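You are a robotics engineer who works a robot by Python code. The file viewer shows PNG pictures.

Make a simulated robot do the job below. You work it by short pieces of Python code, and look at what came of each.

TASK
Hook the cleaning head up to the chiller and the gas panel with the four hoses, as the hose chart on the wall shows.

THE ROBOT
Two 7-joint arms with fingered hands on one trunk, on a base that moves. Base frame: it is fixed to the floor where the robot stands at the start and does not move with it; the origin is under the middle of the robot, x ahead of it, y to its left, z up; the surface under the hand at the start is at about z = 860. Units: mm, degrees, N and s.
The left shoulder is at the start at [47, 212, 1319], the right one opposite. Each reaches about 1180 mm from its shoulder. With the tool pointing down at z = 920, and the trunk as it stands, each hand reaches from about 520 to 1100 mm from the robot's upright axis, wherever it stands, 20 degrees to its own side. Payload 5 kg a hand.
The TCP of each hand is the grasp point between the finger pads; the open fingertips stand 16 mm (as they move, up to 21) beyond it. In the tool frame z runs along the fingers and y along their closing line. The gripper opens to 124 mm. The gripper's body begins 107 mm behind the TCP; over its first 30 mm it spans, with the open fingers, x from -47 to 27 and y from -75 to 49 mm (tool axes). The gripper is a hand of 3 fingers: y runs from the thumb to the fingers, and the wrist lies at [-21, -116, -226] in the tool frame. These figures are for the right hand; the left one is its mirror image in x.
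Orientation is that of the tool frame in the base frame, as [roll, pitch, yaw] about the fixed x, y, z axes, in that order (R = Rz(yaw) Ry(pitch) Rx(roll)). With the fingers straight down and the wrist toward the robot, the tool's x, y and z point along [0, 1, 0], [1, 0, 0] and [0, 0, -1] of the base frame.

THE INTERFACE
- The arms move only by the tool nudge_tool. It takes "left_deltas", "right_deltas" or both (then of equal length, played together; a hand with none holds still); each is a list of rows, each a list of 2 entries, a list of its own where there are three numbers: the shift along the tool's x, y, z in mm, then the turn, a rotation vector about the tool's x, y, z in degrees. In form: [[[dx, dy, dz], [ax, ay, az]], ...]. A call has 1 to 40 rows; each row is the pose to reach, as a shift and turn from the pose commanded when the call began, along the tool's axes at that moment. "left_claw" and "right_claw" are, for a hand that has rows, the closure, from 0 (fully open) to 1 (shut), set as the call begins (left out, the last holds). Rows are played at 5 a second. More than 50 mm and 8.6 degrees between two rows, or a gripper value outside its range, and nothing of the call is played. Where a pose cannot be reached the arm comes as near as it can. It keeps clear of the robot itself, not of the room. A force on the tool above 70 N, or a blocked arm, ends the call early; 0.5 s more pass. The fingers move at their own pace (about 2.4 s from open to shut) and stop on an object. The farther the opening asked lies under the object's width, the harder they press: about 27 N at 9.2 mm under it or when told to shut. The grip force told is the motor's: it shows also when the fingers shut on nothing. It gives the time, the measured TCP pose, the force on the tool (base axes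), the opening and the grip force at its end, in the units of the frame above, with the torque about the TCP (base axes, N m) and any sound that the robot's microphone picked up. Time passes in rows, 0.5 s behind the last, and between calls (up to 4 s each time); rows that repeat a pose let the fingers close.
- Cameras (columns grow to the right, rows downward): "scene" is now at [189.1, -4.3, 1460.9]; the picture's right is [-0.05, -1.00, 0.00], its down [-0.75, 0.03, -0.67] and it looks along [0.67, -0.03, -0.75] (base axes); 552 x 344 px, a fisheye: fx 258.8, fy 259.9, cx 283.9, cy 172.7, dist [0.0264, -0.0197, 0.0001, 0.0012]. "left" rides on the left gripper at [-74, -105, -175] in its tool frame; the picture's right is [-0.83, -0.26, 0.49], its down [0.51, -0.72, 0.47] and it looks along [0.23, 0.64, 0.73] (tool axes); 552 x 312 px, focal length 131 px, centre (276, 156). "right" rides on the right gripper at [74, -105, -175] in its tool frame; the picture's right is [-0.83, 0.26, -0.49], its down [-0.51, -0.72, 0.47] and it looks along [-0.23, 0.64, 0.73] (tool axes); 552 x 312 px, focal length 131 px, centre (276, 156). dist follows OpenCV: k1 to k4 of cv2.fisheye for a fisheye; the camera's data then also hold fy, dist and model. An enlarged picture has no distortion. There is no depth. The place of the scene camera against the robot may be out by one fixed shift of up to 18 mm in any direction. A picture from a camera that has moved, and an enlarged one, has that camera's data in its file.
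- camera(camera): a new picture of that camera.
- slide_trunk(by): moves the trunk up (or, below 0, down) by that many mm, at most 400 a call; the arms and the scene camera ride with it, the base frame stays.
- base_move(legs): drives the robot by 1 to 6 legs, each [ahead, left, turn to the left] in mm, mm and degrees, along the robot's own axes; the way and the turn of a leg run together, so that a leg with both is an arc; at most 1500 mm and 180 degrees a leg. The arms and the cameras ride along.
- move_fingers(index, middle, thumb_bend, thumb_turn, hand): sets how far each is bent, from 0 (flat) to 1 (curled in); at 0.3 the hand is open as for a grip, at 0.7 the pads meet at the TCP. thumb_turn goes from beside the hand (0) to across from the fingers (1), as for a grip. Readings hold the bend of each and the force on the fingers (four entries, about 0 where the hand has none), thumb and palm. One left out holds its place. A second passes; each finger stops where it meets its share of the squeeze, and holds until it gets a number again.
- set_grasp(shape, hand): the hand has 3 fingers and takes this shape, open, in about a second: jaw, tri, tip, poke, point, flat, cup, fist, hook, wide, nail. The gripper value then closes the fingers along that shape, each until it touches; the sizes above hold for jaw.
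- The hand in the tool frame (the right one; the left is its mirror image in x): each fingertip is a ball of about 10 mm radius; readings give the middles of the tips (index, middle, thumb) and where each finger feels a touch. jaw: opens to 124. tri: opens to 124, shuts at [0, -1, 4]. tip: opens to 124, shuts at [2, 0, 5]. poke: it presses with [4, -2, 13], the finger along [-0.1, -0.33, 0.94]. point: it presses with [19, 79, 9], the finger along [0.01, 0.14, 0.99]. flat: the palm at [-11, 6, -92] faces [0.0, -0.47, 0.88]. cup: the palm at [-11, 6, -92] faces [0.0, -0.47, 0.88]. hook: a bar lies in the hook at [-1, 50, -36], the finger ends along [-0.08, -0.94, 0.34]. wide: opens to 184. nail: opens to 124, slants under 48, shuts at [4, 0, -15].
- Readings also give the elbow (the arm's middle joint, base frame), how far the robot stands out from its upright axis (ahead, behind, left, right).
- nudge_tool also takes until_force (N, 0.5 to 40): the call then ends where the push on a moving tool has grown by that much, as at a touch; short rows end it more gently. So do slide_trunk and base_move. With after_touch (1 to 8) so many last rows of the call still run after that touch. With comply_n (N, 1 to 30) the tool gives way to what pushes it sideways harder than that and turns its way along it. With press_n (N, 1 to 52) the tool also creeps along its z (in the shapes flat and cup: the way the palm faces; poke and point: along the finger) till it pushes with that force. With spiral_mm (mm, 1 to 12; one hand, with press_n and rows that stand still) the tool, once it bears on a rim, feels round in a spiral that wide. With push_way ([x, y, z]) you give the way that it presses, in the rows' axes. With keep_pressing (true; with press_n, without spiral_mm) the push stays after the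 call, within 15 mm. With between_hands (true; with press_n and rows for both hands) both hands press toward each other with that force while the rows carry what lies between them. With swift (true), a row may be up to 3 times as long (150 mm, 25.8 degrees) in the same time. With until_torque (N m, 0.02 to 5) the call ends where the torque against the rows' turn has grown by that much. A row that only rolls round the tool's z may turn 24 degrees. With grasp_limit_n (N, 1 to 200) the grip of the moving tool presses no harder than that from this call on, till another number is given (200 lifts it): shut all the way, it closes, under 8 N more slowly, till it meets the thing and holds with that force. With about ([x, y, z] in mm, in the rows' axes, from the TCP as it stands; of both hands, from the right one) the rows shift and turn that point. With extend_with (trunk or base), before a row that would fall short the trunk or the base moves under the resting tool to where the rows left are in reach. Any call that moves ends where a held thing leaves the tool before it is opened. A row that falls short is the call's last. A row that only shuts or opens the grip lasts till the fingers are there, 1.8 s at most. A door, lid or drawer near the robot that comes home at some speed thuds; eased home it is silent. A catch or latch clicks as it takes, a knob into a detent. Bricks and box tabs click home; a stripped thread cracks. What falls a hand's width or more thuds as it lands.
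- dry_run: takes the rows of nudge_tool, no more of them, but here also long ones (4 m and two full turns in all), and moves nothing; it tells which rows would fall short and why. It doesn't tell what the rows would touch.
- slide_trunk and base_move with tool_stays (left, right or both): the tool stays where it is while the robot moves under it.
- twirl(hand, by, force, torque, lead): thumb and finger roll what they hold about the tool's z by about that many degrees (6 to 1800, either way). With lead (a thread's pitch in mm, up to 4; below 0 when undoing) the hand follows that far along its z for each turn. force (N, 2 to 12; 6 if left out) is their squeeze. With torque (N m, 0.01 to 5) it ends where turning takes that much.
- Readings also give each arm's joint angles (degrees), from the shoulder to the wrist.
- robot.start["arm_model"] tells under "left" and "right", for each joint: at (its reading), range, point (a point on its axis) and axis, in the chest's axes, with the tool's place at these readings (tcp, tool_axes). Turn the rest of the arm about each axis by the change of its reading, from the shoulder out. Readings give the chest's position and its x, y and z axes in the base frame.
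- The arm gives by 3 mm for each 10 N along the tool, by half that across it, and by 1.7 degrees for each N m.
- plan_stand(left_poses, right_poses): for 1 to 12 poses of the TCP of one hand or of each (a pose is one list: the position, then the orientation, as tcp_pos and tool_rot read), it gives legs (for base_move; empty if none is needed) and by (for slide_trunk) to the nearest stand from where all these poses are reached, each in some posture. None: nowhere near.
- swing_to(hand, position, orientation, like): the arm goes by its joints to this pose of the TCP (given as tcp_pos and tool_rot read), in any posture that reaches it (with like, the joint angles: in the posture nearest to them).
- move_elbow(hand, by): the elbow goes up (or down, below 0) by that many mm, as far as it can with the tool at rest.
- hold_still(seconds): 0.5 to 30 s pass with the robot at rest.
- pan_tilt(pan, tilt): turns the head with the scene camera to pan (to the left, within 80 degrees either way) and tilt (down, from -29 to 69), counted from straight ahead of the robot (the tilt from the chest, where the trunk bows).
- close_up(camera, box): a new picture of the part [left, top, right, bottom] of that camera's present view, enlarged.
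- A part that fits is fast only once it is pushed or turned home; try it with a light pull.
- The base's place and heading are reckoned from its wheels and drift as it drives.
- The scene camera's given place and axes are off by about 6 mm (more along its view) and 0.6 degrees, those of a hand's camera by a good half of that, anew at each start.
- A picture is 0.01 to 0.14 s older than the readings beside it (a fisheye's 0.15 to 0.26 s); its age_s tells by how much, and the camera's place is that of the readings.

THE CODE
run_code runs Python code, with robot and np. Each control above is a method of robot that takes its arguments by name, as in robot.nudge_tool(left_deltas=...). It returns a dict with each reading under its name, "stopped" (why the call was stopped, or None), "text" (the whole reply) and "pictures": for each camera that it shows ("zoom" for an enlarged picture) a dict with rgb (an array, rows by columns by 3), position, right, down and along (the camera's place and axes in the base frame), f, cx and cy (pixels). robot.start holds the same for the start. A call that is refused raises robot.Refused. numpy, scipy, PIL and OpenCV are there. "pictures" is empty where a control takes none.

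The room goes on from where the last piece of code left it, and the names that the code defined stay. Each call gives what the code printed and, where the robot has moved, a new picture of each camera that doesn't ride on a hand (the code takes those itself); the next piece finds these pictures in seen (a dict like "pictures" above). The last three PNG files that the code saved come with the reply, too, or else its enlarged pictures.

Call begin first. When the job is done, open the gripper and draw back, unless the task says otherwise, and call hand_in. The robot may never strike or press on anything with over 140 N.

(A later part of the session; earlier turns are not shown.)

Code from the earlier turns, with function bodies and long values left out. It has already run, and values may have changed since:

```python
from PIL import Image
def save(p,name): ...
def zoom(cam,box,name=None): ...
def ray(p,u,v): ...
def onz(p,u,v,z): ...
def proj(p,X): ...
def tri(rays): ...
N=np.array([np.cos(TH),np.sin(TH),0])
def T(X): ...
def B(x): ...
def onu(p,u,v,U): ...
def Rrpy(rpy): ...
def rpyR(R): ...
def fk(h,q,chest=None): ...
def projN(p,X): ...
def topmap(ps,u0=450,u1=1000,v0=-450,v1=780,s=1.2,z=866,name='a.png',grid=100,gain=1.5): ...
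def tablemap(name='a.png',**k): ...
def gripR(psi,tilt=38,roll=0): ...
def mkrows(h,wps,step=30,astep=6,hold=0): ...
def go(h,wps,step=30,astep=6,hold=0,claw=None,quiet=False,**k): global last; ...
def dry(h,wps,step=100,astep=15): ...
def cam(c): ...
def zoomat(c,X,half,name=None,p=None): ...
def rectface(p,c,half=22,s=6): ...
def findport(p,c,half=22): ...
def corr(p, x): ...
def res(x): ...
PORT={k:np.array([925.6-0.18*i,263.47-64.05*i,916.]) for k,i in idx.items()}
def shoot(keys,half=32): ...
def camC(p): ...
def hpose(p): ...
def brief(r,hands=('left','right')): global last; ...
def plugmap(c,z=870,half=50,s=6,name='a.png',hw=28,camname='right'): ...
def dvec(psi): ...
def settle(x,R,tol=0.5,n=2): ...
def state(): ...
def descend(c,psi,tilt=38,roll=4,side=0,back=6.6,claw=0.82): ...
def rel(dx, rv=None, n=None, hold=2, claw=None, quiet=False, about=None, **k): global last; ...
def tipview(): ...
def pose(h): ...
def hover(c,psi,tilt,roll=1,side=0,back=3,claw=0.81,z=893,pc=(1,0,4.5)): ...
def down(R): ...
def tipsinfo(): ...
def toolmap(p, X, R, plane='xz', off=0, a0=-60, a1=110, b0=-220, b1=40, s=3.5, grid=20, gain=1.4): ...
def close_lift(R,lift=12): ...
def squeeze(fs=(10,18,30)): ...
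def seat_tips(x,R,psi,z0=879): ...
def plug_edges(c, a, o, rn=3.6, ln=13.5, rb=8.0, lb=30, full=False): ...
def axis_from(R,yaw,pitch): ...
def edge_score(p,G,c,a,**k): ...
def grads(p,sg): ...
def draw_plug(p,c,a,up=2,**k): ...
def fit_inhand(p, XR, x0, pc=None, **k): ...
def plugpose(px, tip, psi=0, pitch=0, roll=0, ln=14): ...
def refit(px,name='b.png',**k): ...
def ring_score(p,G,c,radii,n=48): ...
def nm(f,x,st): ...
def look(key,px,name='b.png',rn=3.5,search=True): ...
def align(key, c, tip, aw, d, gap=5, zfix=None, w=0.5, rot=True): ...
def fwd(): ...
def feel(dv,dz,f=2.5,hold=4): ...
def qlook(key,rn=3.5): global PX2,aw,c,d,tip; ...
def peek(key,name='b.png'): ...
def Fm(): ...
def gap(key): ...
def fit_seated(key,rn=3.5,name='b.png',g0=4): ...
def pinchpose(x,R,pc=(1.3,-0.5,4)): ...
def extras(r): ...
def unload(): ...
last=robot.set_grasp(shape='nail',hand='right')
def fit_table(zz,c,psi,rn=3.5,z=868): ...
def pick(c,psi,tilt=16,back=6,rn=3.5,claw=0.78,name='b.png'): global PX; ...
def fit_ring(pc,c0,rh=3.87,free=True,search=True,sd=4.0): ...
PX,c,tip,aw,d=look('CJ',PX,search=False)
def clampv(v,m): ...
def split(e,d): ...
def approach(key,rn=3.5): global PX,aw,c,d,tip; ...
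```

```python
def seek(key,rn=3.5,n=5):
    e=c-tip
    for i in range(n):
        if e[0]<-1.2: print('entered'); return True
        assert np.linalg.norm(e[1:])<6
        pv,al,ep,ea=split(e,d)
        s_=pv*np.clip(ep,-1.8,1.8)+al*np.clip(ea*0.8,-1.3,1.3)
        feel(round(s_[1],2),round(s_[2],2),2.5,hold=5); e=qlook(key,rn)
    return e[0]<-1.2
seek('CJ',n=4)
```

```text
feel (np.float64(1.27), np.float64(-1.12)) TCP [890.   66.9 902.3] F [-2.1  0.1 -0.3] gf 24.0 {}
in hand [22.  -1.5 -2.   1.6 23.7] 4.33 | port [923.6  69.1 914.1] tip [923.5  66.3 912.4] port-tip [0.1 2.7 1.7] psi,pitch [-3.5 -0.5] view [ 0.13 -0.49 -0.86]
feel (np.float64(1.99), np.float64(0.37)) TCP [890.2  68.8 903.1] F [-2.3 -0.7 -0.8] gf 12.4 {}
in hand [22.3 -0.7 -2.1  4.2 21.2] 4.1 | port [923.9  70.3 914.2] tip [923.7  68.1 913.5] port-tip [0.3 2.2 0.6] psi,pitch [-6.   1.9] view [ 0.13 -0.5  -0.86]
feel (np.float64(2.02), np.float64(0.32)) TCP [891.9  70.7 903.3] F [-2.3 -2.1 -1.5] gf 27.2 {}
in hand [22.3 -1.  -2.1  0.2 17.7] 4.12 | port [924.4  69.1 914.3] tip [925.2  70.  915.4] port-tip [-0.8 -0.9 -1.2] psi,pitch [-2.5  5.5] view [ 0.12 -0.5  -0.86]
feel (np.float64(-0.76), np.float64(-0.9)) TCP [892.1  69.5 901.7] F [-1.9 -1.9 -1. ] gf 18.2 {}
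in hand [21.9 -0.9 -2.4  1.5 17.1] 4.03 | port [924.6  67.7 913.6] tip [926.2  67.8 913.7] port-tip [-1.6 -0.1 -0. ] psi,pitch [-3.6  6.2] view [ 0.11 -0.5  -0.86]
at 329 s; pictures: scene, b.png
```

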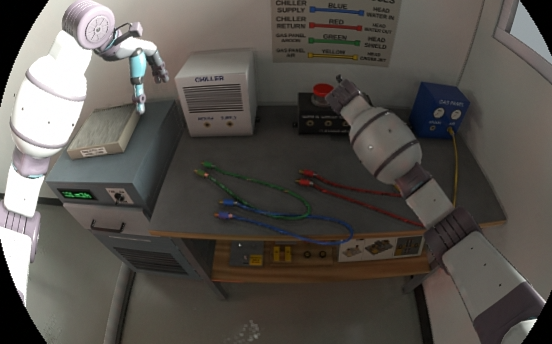

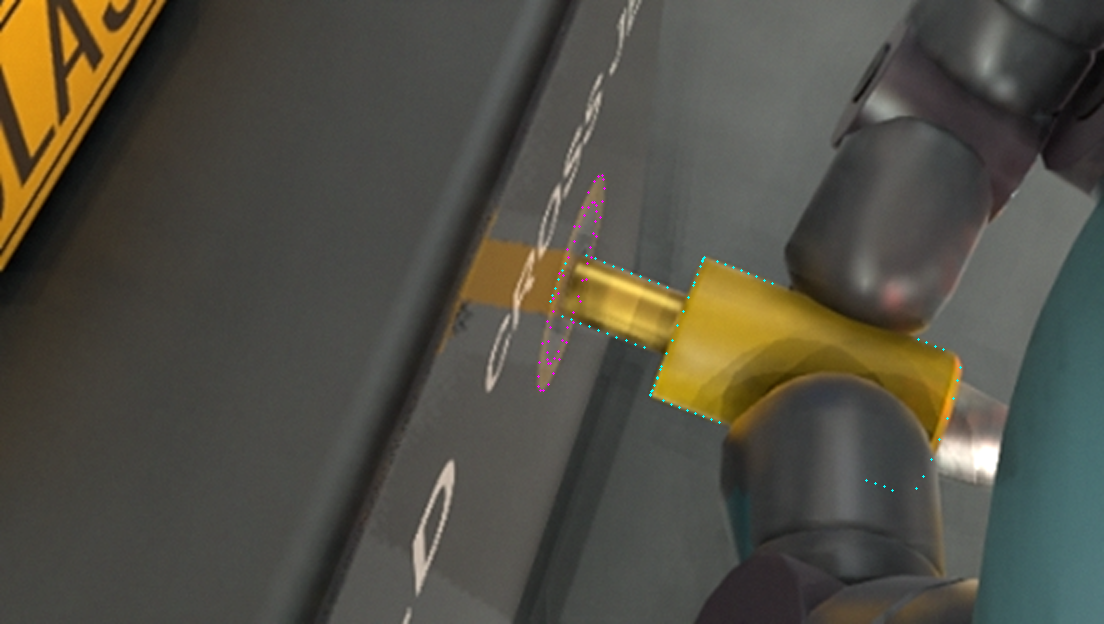

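```python
def straighten(key,rn=3.5,f=3,k=1.0):
    X,R=pose('right'); rv=clampv(np.degrees(np.cross(aw,[1,0,0]))*k,8); F=Fm()
    r=rel([0,np.clip(F[1]*0.25,-.7,.7),np.clip(F[2]*0.25,-.7,.7)],rv=rv,n=5,hold=5,quiet=True,about=R.T@(B(tip)-X),press_n=f,push_way=fwd())
    print('straighten',rv.round(1),'F',Fm().round(1),extras(r)); return qlook(key,rn)
e=straighten('CJ',k=0.9)
```

```text
straighten [-0.   5.5  3.2] F [-1.4 -1.4 -0.8] {}
in hand [21.7 -1.2 -2.5  1.7 16.8] 4.06 | port [926.   72.1 914.8] tip [926.8  70.9 913.3] port-tip [-0.8  1.2  1.4] psi,pitch [-0.9  0.9] view [ 0.05 -0.5  -0.86]
at 331 s; pictures: scene, b.png
```

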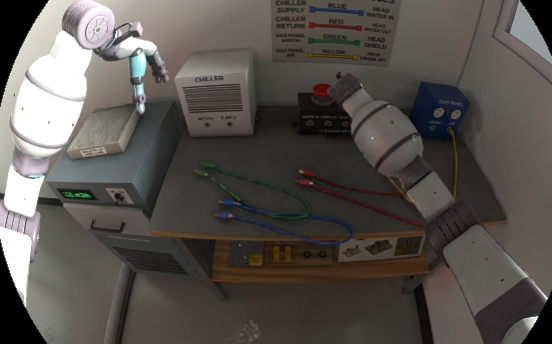

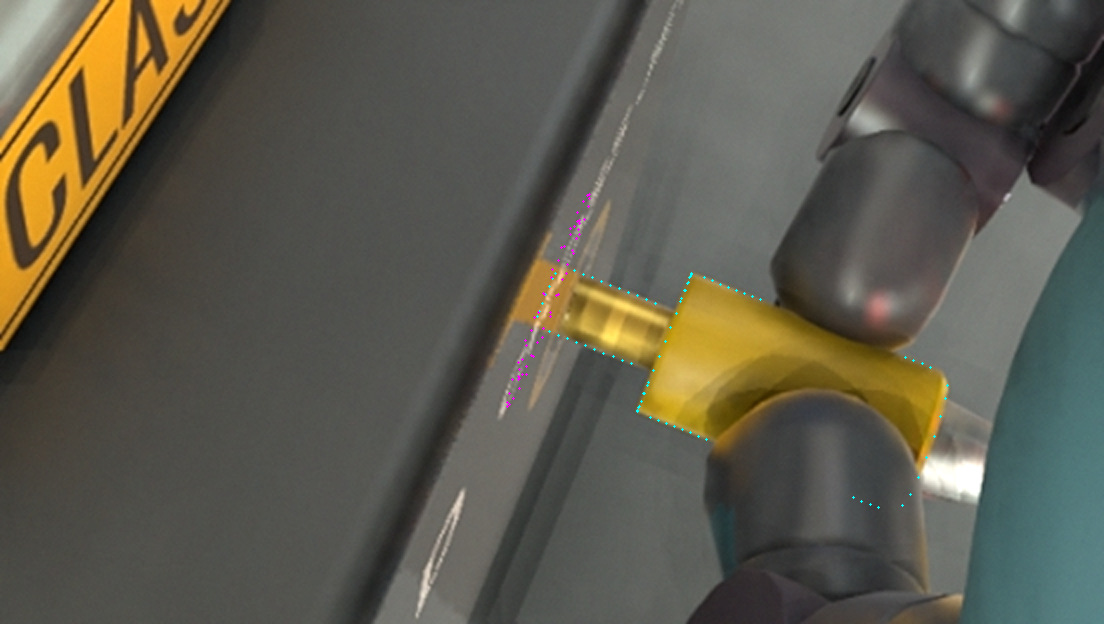

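```python
def wiggle(f,amp=1.0,turns=2,n=6,comp=0.2):
    global last
    X,R=pose('right'); F=Fm(); c0=np.array([0,np.clip(F[1]*comp,-.8,.8),np.clip(F[2]*comp,-.8,.8)])
    pts=[c0+amp*np.array([0,np.cos(a),np.sin(a)]) for a in np.arange(turns*n)*2*np.pi/n]+[c0]*4
    r=robot.nudge_tool(right_deltas=[[(R.T@B(q)).tolist(),[0,0,0]] for q in pts],press_n=f,push_way=[float(v) for v in R.T@N]); last=r
    X,R=pose('right'); t=np.array(r['right_fingertips'])
    print('wiggle',f,'TCP',T(X).round(1),'F',Fm().round(1),'gf',r['right_gripper_force'],'tips x',t[0,0],t[2,0],extras(r),r['stopped'] or '')
    return r
wiggle(9,0.7); peek('CJ','a.png')
wiggle(13,1.0); peek('CJ','b.png')
```

```text
wiggle 9 TCP [898.4  68.2 905.2] F [-7.8 -0.2 -0.8] gf 26.7 tips x 5.5 3.6 {} 
wiggle 13 TCP [901.7  67.5 906. ] F [-13.7  -0.5  -1.1] gf 26.7 tips x 5.5 3.2 {}
at 338 s; pictures: scene, a.png, b.png
```

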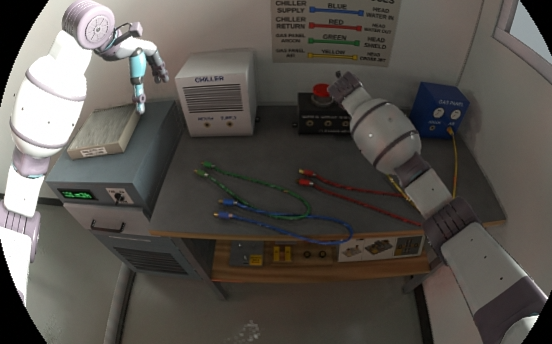

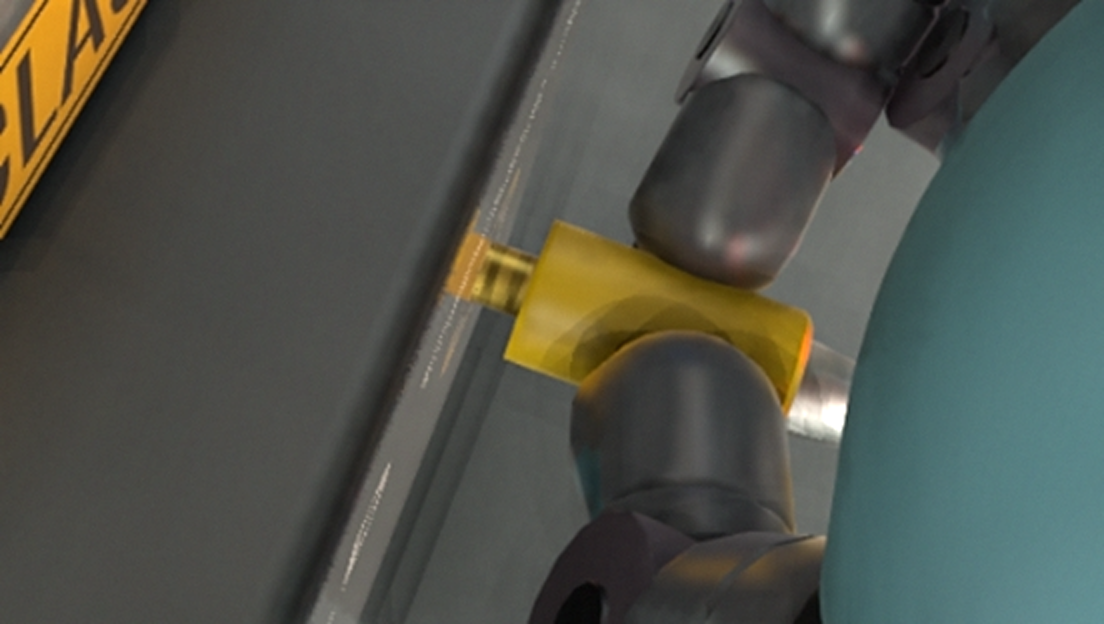

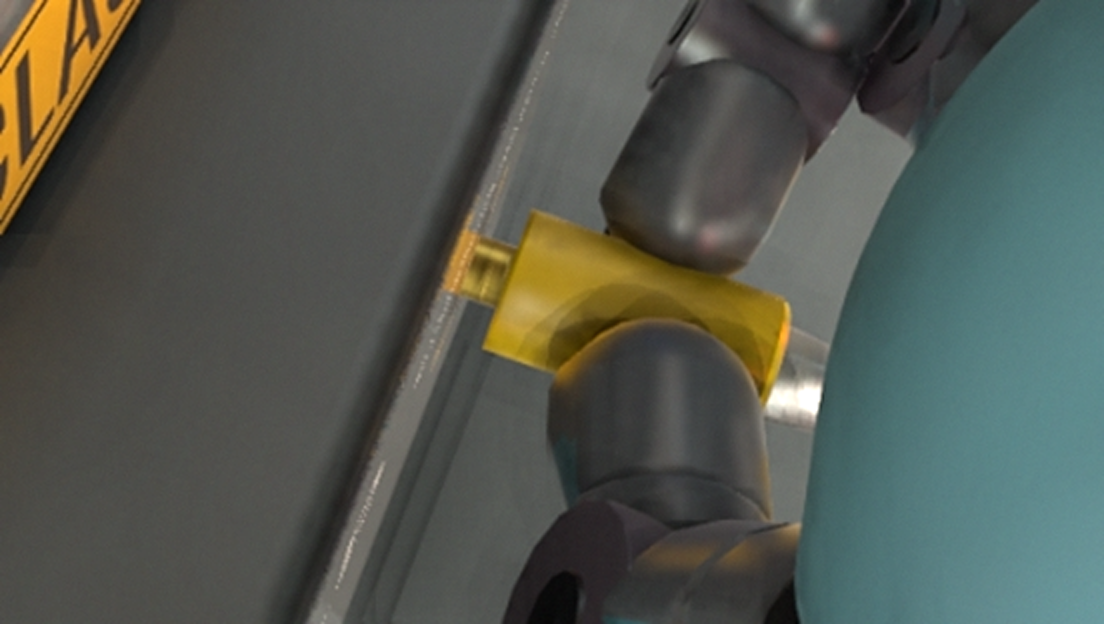

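```python
wiggle(14,2.0,turns=2,n=8); peek('CJ','b.png')
```

```text
wiggle 14 TCP [906.4  67.5 905.1] F [-12.1   0.1   0.1] gf 26.6 tips x 5.5 3.2 {'heard': 'snap'}
at 342 s; pictures: scene, b.png
```

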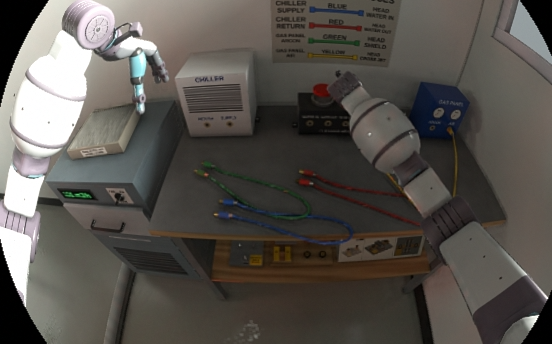

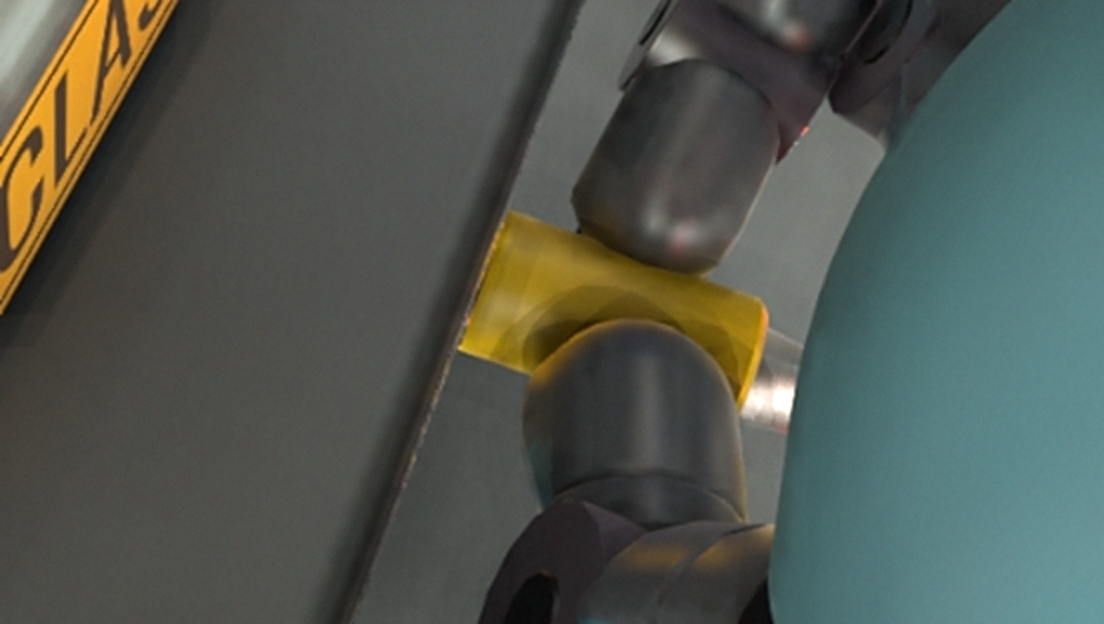

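```python
def finish(key,rn=3.5,pull=5,claw=0.76):
    wiggle(13,0.8,turns=1); unload()
    u0=T(pose('right')[0])[0]
    r=rel([0,0,0],hold=8,press_n=pull,push_way=[-v for v in fwd()],quiet=True)
    print('pull: F',Fm().round(1),'moved',round(T(pose('right')[0])[0]-u0,1),extras(r))
    unload()
    rel([0,0,0],hold=7,claw=claw,quiet=True)
    rel([-10,0,14],hold=0,quiet=True,until_force=6); r=rel([-40,0,22],hold=2,quiet=True)
    return fit_seated(key,rn)
finish('CJ')
go('right',[([800,-60,1020],gripR(20,22))],hold=2)
ps=tablemap()
```

```text
wiggle 13 TCP [906.2  67.2 904.5] F [-13.5   0.2  -0.9] gf 26.3 tips x 5.5 3.2 {} 
unloaded [-0.8 -2.6  0. ]
pull: F [ 3.5 -2.2 -0.5] moved -1.8 {}
unloaded [-0.7 -0.8 -1.2]
CJ port [923.7  69.3 915.5] gap,yaw,pitch [ 0.1 -0.   2.7] 3.86
t 358.2 stopped None base [ 13. 360.] out [815.0, 260.0, 661.0, 626.0]
  right T [ 799.1  -61.  1019.5] F(T) [-0.2 -0.   0.2] tq [0.01, 0.02, 0.02] w 30.0 gf 0.1 elbow [ 300. -172. 1057.] q [ 56  44 -27 103  16 -99  96]
at 358 s; pictures: scene, b.png, a.png
```

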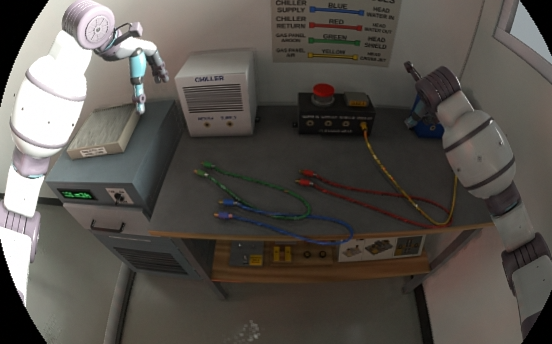

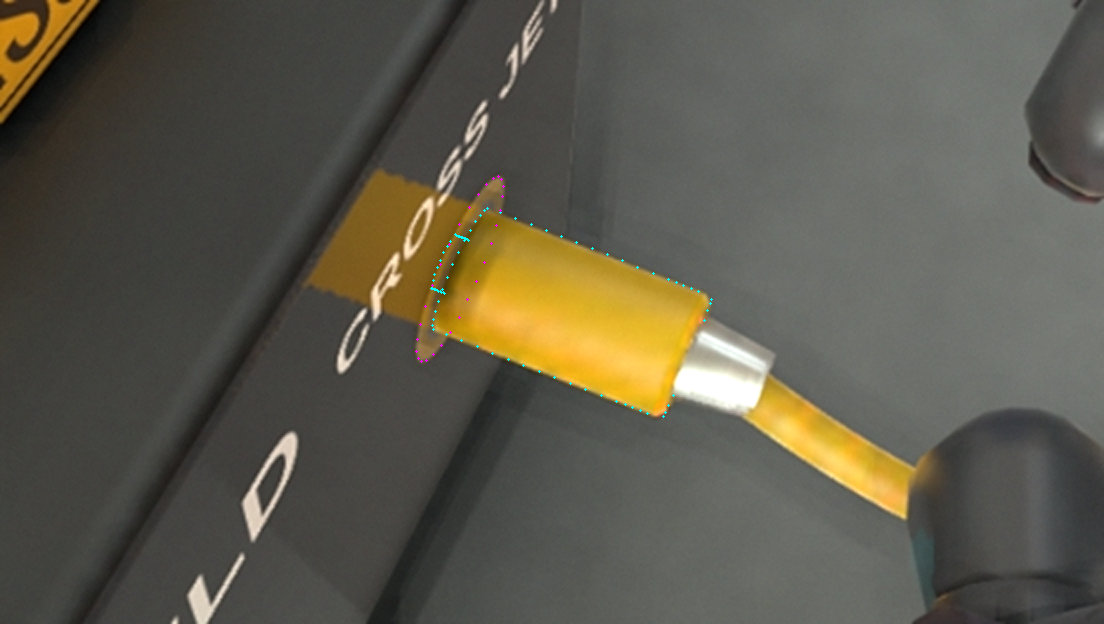

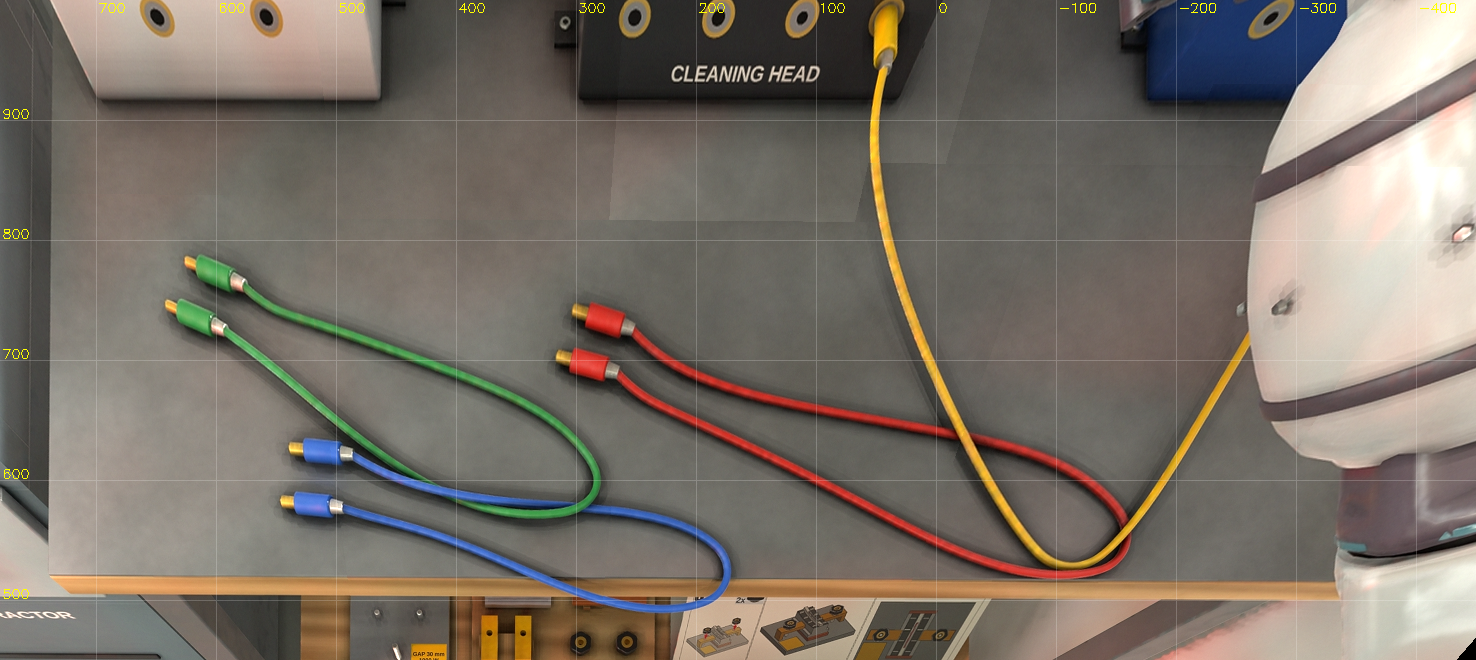

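```python
go('right',[([740,100,1020],gripR(60,10))],hold=0,quiet=True)
r=robot.base_move(legs=[[-10,150,0]]); brief(r)
last=robot.set_grasp(shape='tip',hand='right')
dry('right',[([650,470,930],gripR(85,6)),([625,513,875],gripR(85,6))])
go('right',[([650,460,925],gripR(85,6))],hold=4,claw=0.81)
m1,zz1=plugmap([610,505],z=868,name='a.png',half=75,s=5,hw=42)
```

```text
t 362.7 stopped None base [  5. 509.] out [801.0, 260.0, 661.0, 625.0]
  left T [ 708.9  826.7 1181.8] F(T) [-1.1  0.2  0.1] tq [0.03, -0.02, -0.02] w 123.7 gf 0.1 elbow [ 323. 1071. 1136.] q [  69   49  -24  114   51 -100   34]
  right T [ 731.1  250.8 1019.9] F(T) [ 0.4 -0.1 -0.4] tq [-0.02, 0.01, 0.02] w 30.0 gf 0.0 elbow [ 301.  -21. 1062.] q [ 59  44 -35 115  29 -95  71]
every row is in reach
right fingertips at the last pose, as now bent (base frame): [[826.0, 240.0, 872.0], [750.0, 254.0, 931.0], [696.0, 300.0, 873.0]]
t 367.6 stopped None base [  5. 509.] out [801.0, 260.0, 661.0, 535.0]
  right T [649.8 460.9 925.6] F(T) [-0.2  0.2 -0.5] tq [0.0, -0.01, 0.01] w 22.0 gf 0.1 elbow [ 321.   63. 1001.] q [ 56  32 -51 119  21 -92  64]
at 368 s; pictures: scene, a.png
```

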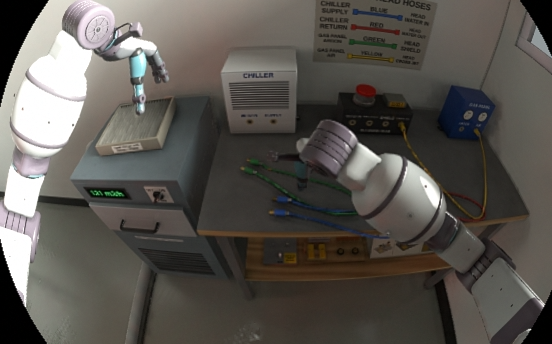

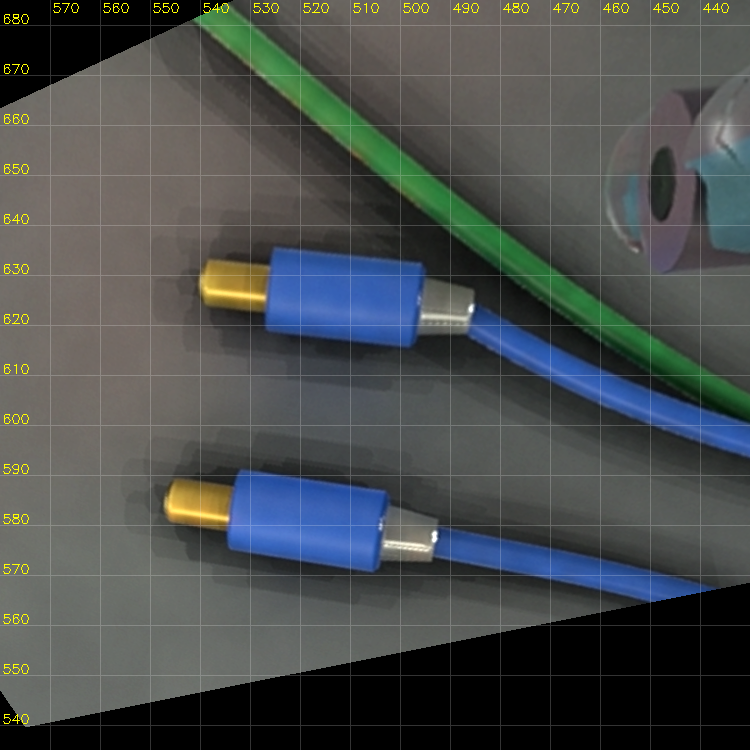

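```python
xt,im=fit_table(zz1,[625.7,511],84.5,rn=4.5)
def tip_pick(c,psi,tilt=4,back=0,side=0,claw=0.81,lift=12):
    x,R=hover(c,psi-4,tilt,roll=0,back=back,side=side,claw=claw)
    seat_tips(x,R,psi,879)
    rel([0,0,0],hold=8,claw=1.0,grasp_limit_n=5,press_n=3,push_way=down(R),quiet=True); tipsinfo()
    r=rel([0,0,lift],n=2,hold=2,quiet=True); tipsinfo()
    r=rel([0,0,0],hold=4,claw=1.0,grasp_limit_n=9,quiet=True); print(r['right_gripper_force'],end=''); tipsinfo()
    return x,R
x,R=tip_pick(xt[:2],xt[2])
X,_=pose('right'); save(zoomat('right',T(X),24),'b.png')
```

```text
on table [625.6 511.2  83.5] 5.44
at [625.7 509.9 894.2] err [0.3 0.  1.2]
  seat [624.  511.2 877.3] [0.1, 0.0, 0.0, 0.0, 0.1, 0.0] None
   tips [ 3.4 15.9  5.6] [  0.  -14.3   4.2] dist 30.4 w 4.7 ff [7.8, 0.1, 0.1, 0.1, 7.0, 0.0] touch [[3.0, 9.4, 9.4], None, [1.3, -5.8, 5.9]]
   tips [ 3.4 15.9  5.6] [  0.  -14.3   4.2] dist 30.4 w 4.7 ff [6.1, 0.1, 0.0, 0.1, 6.3, 0.0] touch [[2.0, 8.8, 6.8], None, [0.7, -5.9, 6.5]]
9.0   tips [ 1.9 14.4  5.7] [  0.  -14.3   4.2] dist 28.8 w 3.8 ff [10.1, 0.1, 0.0, 0.1, 10.0, 0.0] touch [[2.3, 8.0, 7.3], None, [-0.7, -6.3, 5.5]]
at 377 s; pictures: scene, b.png
```

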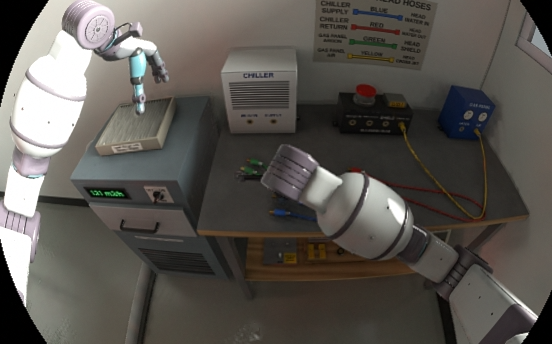

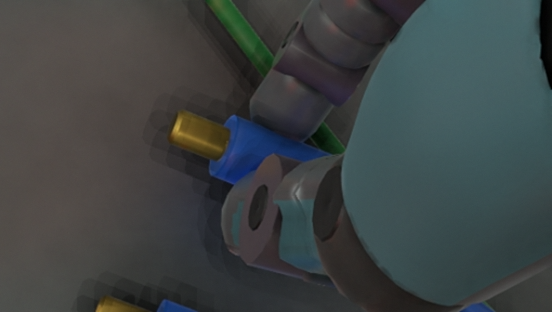

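```python
R2=gripR(60,4)
go('right',[([632,510,905],R),([686,488,905],R2),([686,488,885],R2)],step=10,astep=3,hold=1); tipsinfo()
r=rel([0,0,-10],n=7,hold=0,until_force=1.5)
rel([0,0,0],hold=5,claw=0.8,quiet=True)
rel([0,0,40],hold=0,quiet=True)
go('right',[([760,250,1050],gripR(40,10))],hold=1,quiet=True)
ps=tablemap()
```

```text
t 379.5 stopped None base [  5. 509.] out [801.0, 260.0, 661.0, 440.0]
  right T [685.9 488.4 886.6] F(T) [-0.1 -0.4 -0.1] tq [-0.01, -0.01, 0.0] w 3.8 gf 8.7 elbow [348. 153. 970.] q [  57   21  -54  108    7 -105   81]
  extra {'right_touch': [[2.2, 7.1, 6.6], None, [-0.3, -6.1, 6.5]]}
   tips [ 1.9 14.4  5.7] [  0.  -14.3   4.2] dist 28.8 w 3.8 ff [10.1, 0.0, 0.0, 0.0, 9.9, 0.1] touch [[2.2, 7.1, 6.6], None, [-0.3, -6.1, 6.5]]
t 381.6 stopped stopped in row 7 (right hand): the force on the tool changed by as much as was asked; the commanded pose now lies on the row's line, as far along as the tool got base [  5. 509.] out [801.0, 260.0, 661.0, 440.0]
  right T [686.1 487.6 876.9] F(T) [ 0.4 -0.8  0.7] tq [0.04, 0.01, 0.0] w 3.8 gf 8.6 elbow [345. 150. 970.] q [  56   21  -54  108    6 -104   81]
  extra {'right_touch': [[1.8, 7.2, 6.9], None, [0.1, -6.7, 6.8]], 'stopped in row 7 (right hand)': "the force on the tool changed by as much as was asked; the commanded pose now lies on the row's line, as far along as the tool got"}
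at 388 s; pictures: scene, a.png
```

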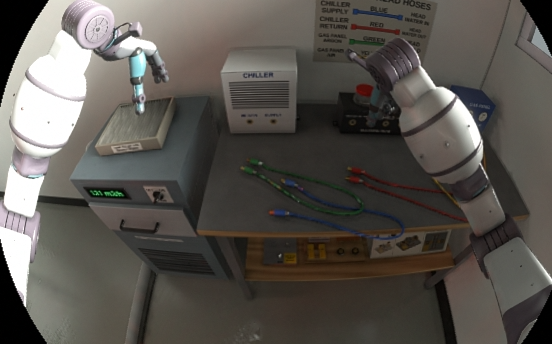

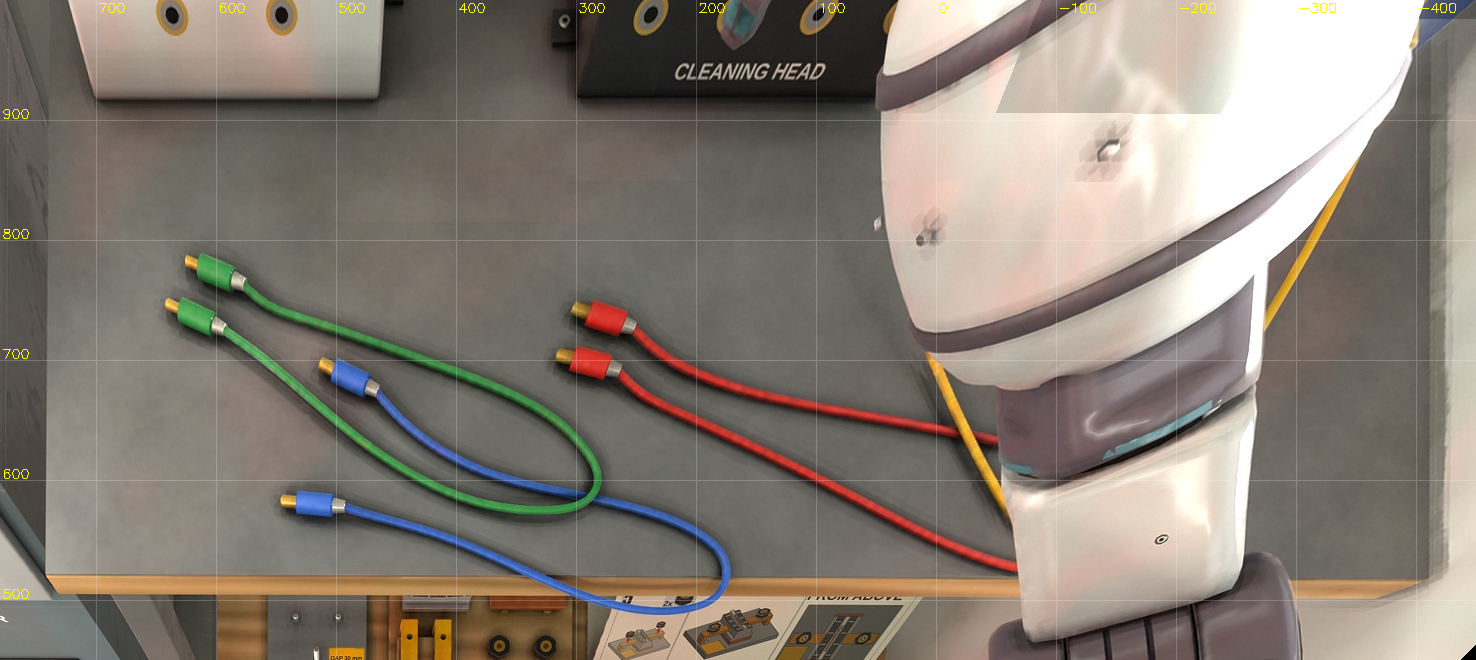

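```python
r=robot.base_move(legs=[[0,130,0]]); brief(r,('right',))
dry('right',[([790,550,925],gripR(63,4)),([775,603,875],gripR(63,4)),([815,590,875],gripR(63,4))])
go('right',[([780,545,925],gripR(63,4))],hold=4,claw=0.81)
m1,zz1=plugmap([760,608],z=868,name='a.png',half=60,s=5,hw=36)
xt,im=fit_table(zz1,[775,603],67)
```

```text
t 389.8 stopped None base [  3. 642.] out [802.0, 260.0, 659.0, 556.0]
  right T [ 759.1  378.5 1052.2] F(T) [-0.8 -0.7 -0.6] tq [0.04, -0.04, 0.02] w 26.5 gf 0.0 elbow [ 354.  179. 1047.] q [  63   34  -33  109   16 -112   80]
every row is in reach
right fingertips at the last pose, as now bent (base frame): [[985.0, 262.0, 870.0], [952.0, 269.0, 931.0], [951.0, 295.0, 871.0]]
t 392.9 stopped None base [  3. 639.] out [833.0, 260.0, 661.0, 474.0]
  right T [781.1 545.1 924.5] F(T) [ 0.   0.1 -0.2] tq [-0.01, -0.01, -0.01] w 21.6 gf 0.0 elbow [ 374.  256. 1008.] q [ 62  24 -46 100  13 -97  70]
on table [772.3 598.5  66.6] 4.99
at 393 s; pictures: scene, a.png
```

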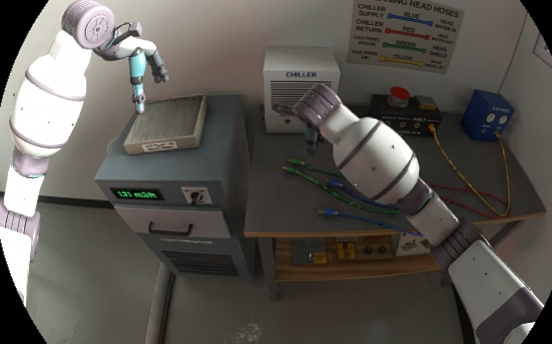

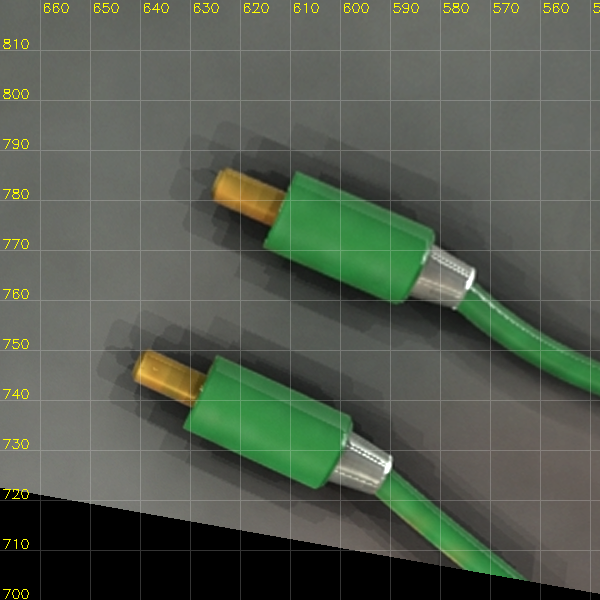

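```python
def tip_shift(c,psi,c2,psi2,rn=3.5,tilt2=20,side=0.5):
    x,R=tip_pick(c,psi,side=side)
    if not last.get('right_touch'): print('not held'); return
    R2=gripR(psi2-4,4)
    go('right',[([c2[0],c2[1],890],R2)],step=10,astep=3,hold=1,quiet=True); tipsinfo()
    r=rel([0,0,-15],n=10,hold=0,until_force=1.5,quiet=True)
    rel([0,0,0],hold=5,claw=0.8,quiet=True)
    rel([0,0,40],hold=0,quiet=True)
def nail_view(c,psi,tilt=20,rn=3.5):
    global last,xt,zz1
    if last['right_shape']!='nail': last=robot.set_grasp(shape='nail',hand='right')
    x=np.array([c[0],c[1],0])-42*dvec(psi)+[0,0,900]
    go('right',[(x,gripR(psi-3,tilt))],hold=8,claw=0.78,grasp_limit_n=200)
    m1,zz1=plugmap(c,z=868,name=None,half=70,s=4.4,hw=36)
    xt,im=fit_table(zz1,c,psi,rn)
    Image.fromarray(np.hstack([m1,im[:m1.shape[0]]])).save('a.png')
tip_shift(xt[:2],xt[2],[815,575],62)
nail_view([815,575],62)
```

```text
at [771.6 596.7 892.5] err [-0.5 -0.4 -0.5]
  seat [771.4 596.3 877.8] [3.0, 0.0, 0.0, 0.0, 0.0, 0.1] [[6.5, 23.6, 16.6], None, None]
  seat [769.4 597.  875.8] [0.0, 0.1, 0.0, 0.1, 2.2, 0.0] [None, None, [4.0, -27.7, 15.3]]
  seat [770.7 596.9 877.1] [2.0, 0.0, 0.0, 0.1, 0.0, 0.0] [[5.9, 22.0, 16.1], None, None]
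   tips [ 3.  15.2  4.9] [  0.4 -15.6   3.3] dist 31.0 w 10.1 ff [5.9, 0.0, 0.1, 0.0, 4.5, 0.0] touch [[3.4, 9.7, 10.4], None, [0.7, -7.2, 7.6]]
   tips [ 3.  14.9  6.6] [  0.4 -15.6   3.3] dist 30.8 w 10.0 ff [3.8, 0.1, 0.0, 0.1, 4.0, 0.1] touch [[1.8, 6.6, 7.7], None, [1.4, -8.2, 6.8]]
8.5   tips [ 2.5 14.1  5.4] [  1.7 -15.8   3.5] dist 30.0 w 9.6 ff [7.2, 0.0, 0.0, 0.1, 7.1, 0.0] touch [[2.5, 7.7, 8.3], None, [1.4, -7.8, 6.8]]
   tips [ 2.5 14.1  5.4] [  1.7 -15.8   3.5] dist 30.0 w 9.6 ff [7.1, 0.1, 0.0, 0.0, 7.0, 0.0] touch [[1.6, 8.4, 8.1], None, [1.0, -7.8, 6.9]]
STOPPED stopped in row 10 (right hand): the force on the tool changed by as much as was asked; the commanded pose now lies on the row's line, as far along as the tool got
t 418.2 stopped None base [  3. 639.] out [857.0, 260.0, 661.0, 490.0]
  right T [793.4 537.3 900.7] F(T) [-0.1 -0.1  0.2] tq [-0.01, -0.01, 0.02] w 28.9 gf 0.1 elbow [323. 241. 973.] q [ 54  26 -40 101  12 -83  78]
on table [815.1 578.1  62. ] 4.87
at 418 s; pictures: scene, a.png
```

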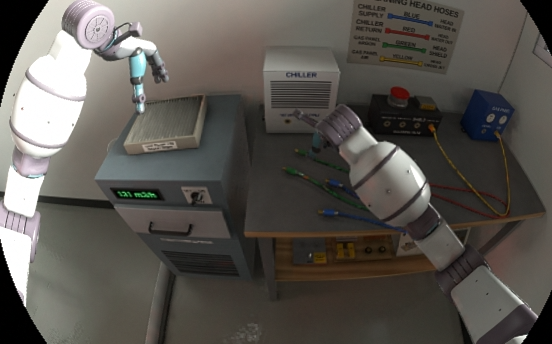

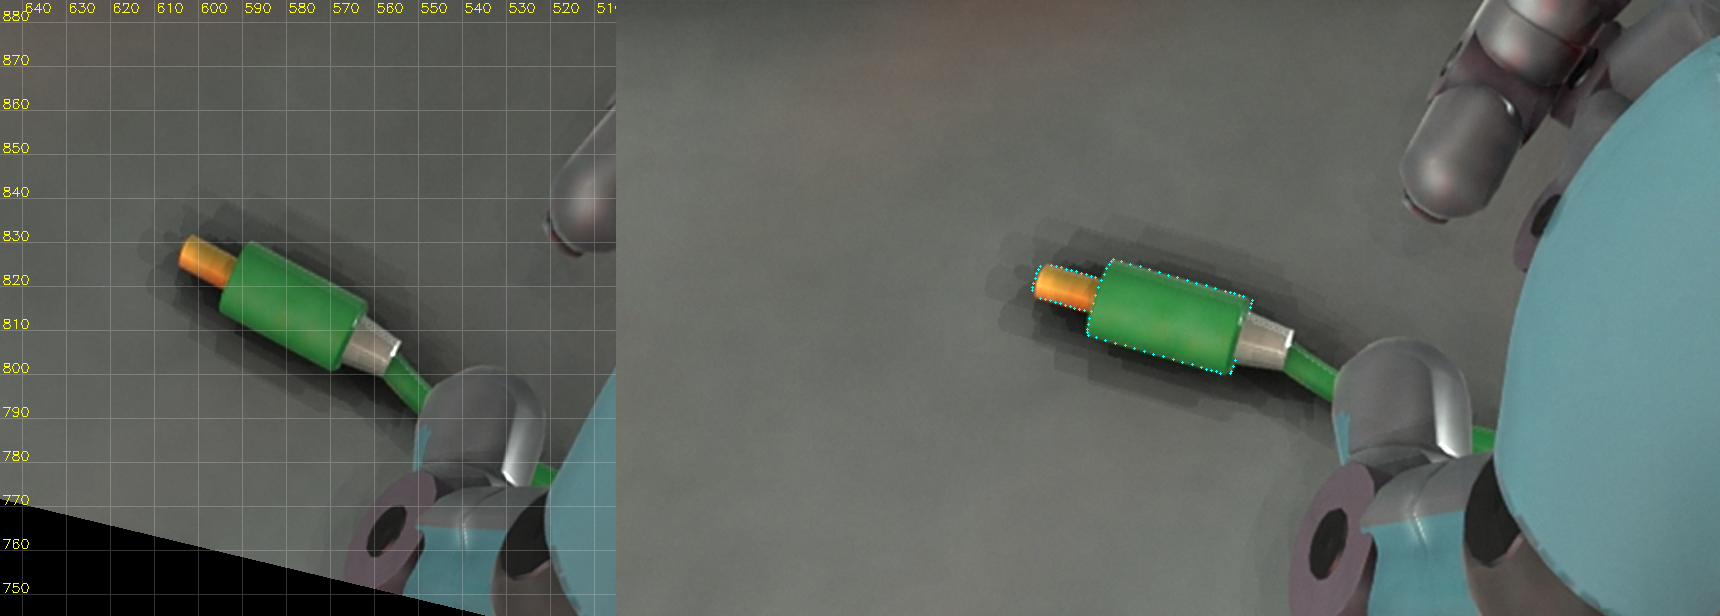

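```python
last=robot.move_elbow(hand='right',by=70)
pick(xt[:2],xt[2],tilt=20,back=5); brief(last,('right',))
```

```text
at [813.1 573.7 875. ] err [-0.5 -1.4  0. ]
  seat [814.2 576.8 855. ] [2.4, 0.1, 0.1, 0.0, 1.9, 0.1] [[-2.1, 16.4, -6.0], None, [-2.9, -18.2, -6.4]]
   tips [  6.1  11.8 -14.7] [  3.5 -18.3 -16.6] dist 30.3 w 10.1 ff [3.9, 0.0, 0.0, 0.0, 6.6, 0.0] touch [[4.5, 4.8, -14.1], None, [1.0, -11.1, -11.3]]
12 12.0   tips [  5.6  12.1 -13.7] [  3.1 -18.5 -16.9] dist 30.9 w 8.2 ff [10.6, 0.0, 0.1, 0.0, 13.3, 0.0] touch [[5.1, 4.5, -13.9], None, [1.9, -11.4, -12.2]]
30 27.1   tips [  8.8  11.7 -14.6] [  3.1 -18.5 -16.9] dist 30.8 w 7.0 ff [23.6, 0.1, 0.0, 0.0, 26.4, 0.0] touch [[7.4, 5.2, -13.5], None, [5.2, -9.8, -12.6]]
12.5   tips [  6.2  12.2 -13.7] [  4.6 -17.4 -15.9] dist 29.7 w 6.1 ff [11.9, 0.1, 0.1, 0.1, 11.1, 0.1] touch [[4.6, 4.6, -12.4], None, [4.9, -10.0, -13.7]]
in hand [19.4 -1.8 -3.4 -0.2 24.7] 3.65
t 430.3 stopped None base [  3. 639.] out [870.0, 260.0, 661.0, 508.0]
  right T [815.2 574.9 866.9] F(T) [-0.1  0.  -0.6] tq [0.01, -0.01, 0.01] w 6.1 gf 12.5 elbow [ 373.  225. 1026.] q [ 64  29 -57  95  18 -77  90]
  extra {'right_touch': [[4.6, 4.6, -12.4], None, [4.9, -10.0, -13.7]]}
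at 430 s; pictures: scene, b.png
```

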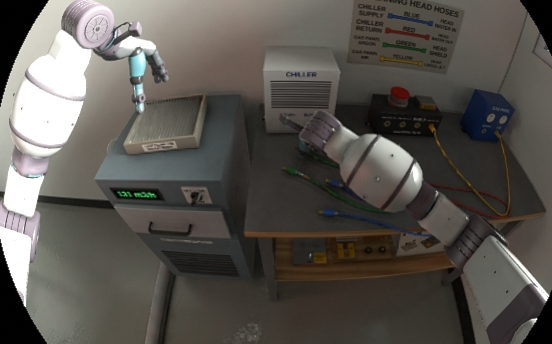

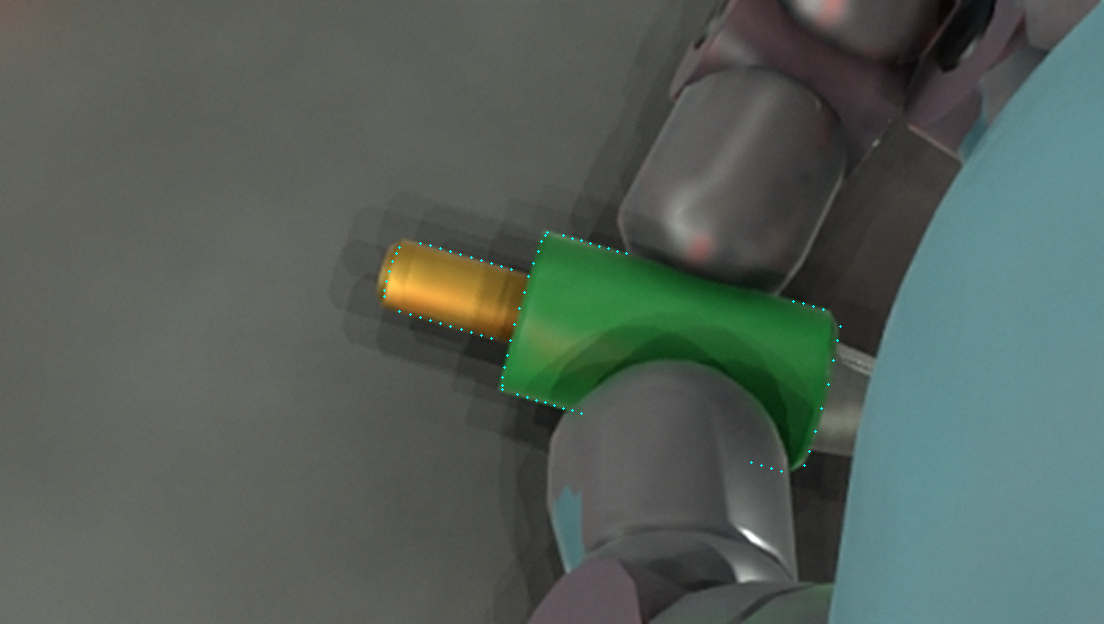

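```python
r=go('right',[plugpose(PX,[825,570,960],58,10),plugpose(PX,[810,470,1080],45,25),plugpose(PX,[800,330,1170],25,35)],step=18,astep=4,hold=2)
tipsinfo(); PX2=refit(PX,ln=14,rn=3.5)
save(zoom('scene',[220,60,520,260]),'a.png')
```

```text
t 435.5 stopped None base [  3. 639.] out [801.0, 260.0, 661.0, 663.0]
  right T [ 783.   323.1 1144.1] F(T) [-0.3 -0.1  0.2] tq [-0.01, 0.0, -0.04] w 7.0 gf 12.3 elbow [ 245.   76. 1064.] q [ 51  50 -27 121  10 -78 125]
  extra {'right_touch': [[4.4, 4.9, -13.0], None, [2.7, -10.4, -14.0]]}
   tips [  6.2  12.2 -13.7] [  4.6 -17.4 -15.9] dist 29.7 w 7.0 ff [12.4, 0.1, 0.0, 0.1, 11.7, 0.1] touch [[4.4, 4.9, -13.0], None, [2.7, -10.4, -14.0]]
in hand [20.6 -3.4 -5.9 -3.  20.3] 6.9
at 436 s; pictures: scene, b.png, a.png
```

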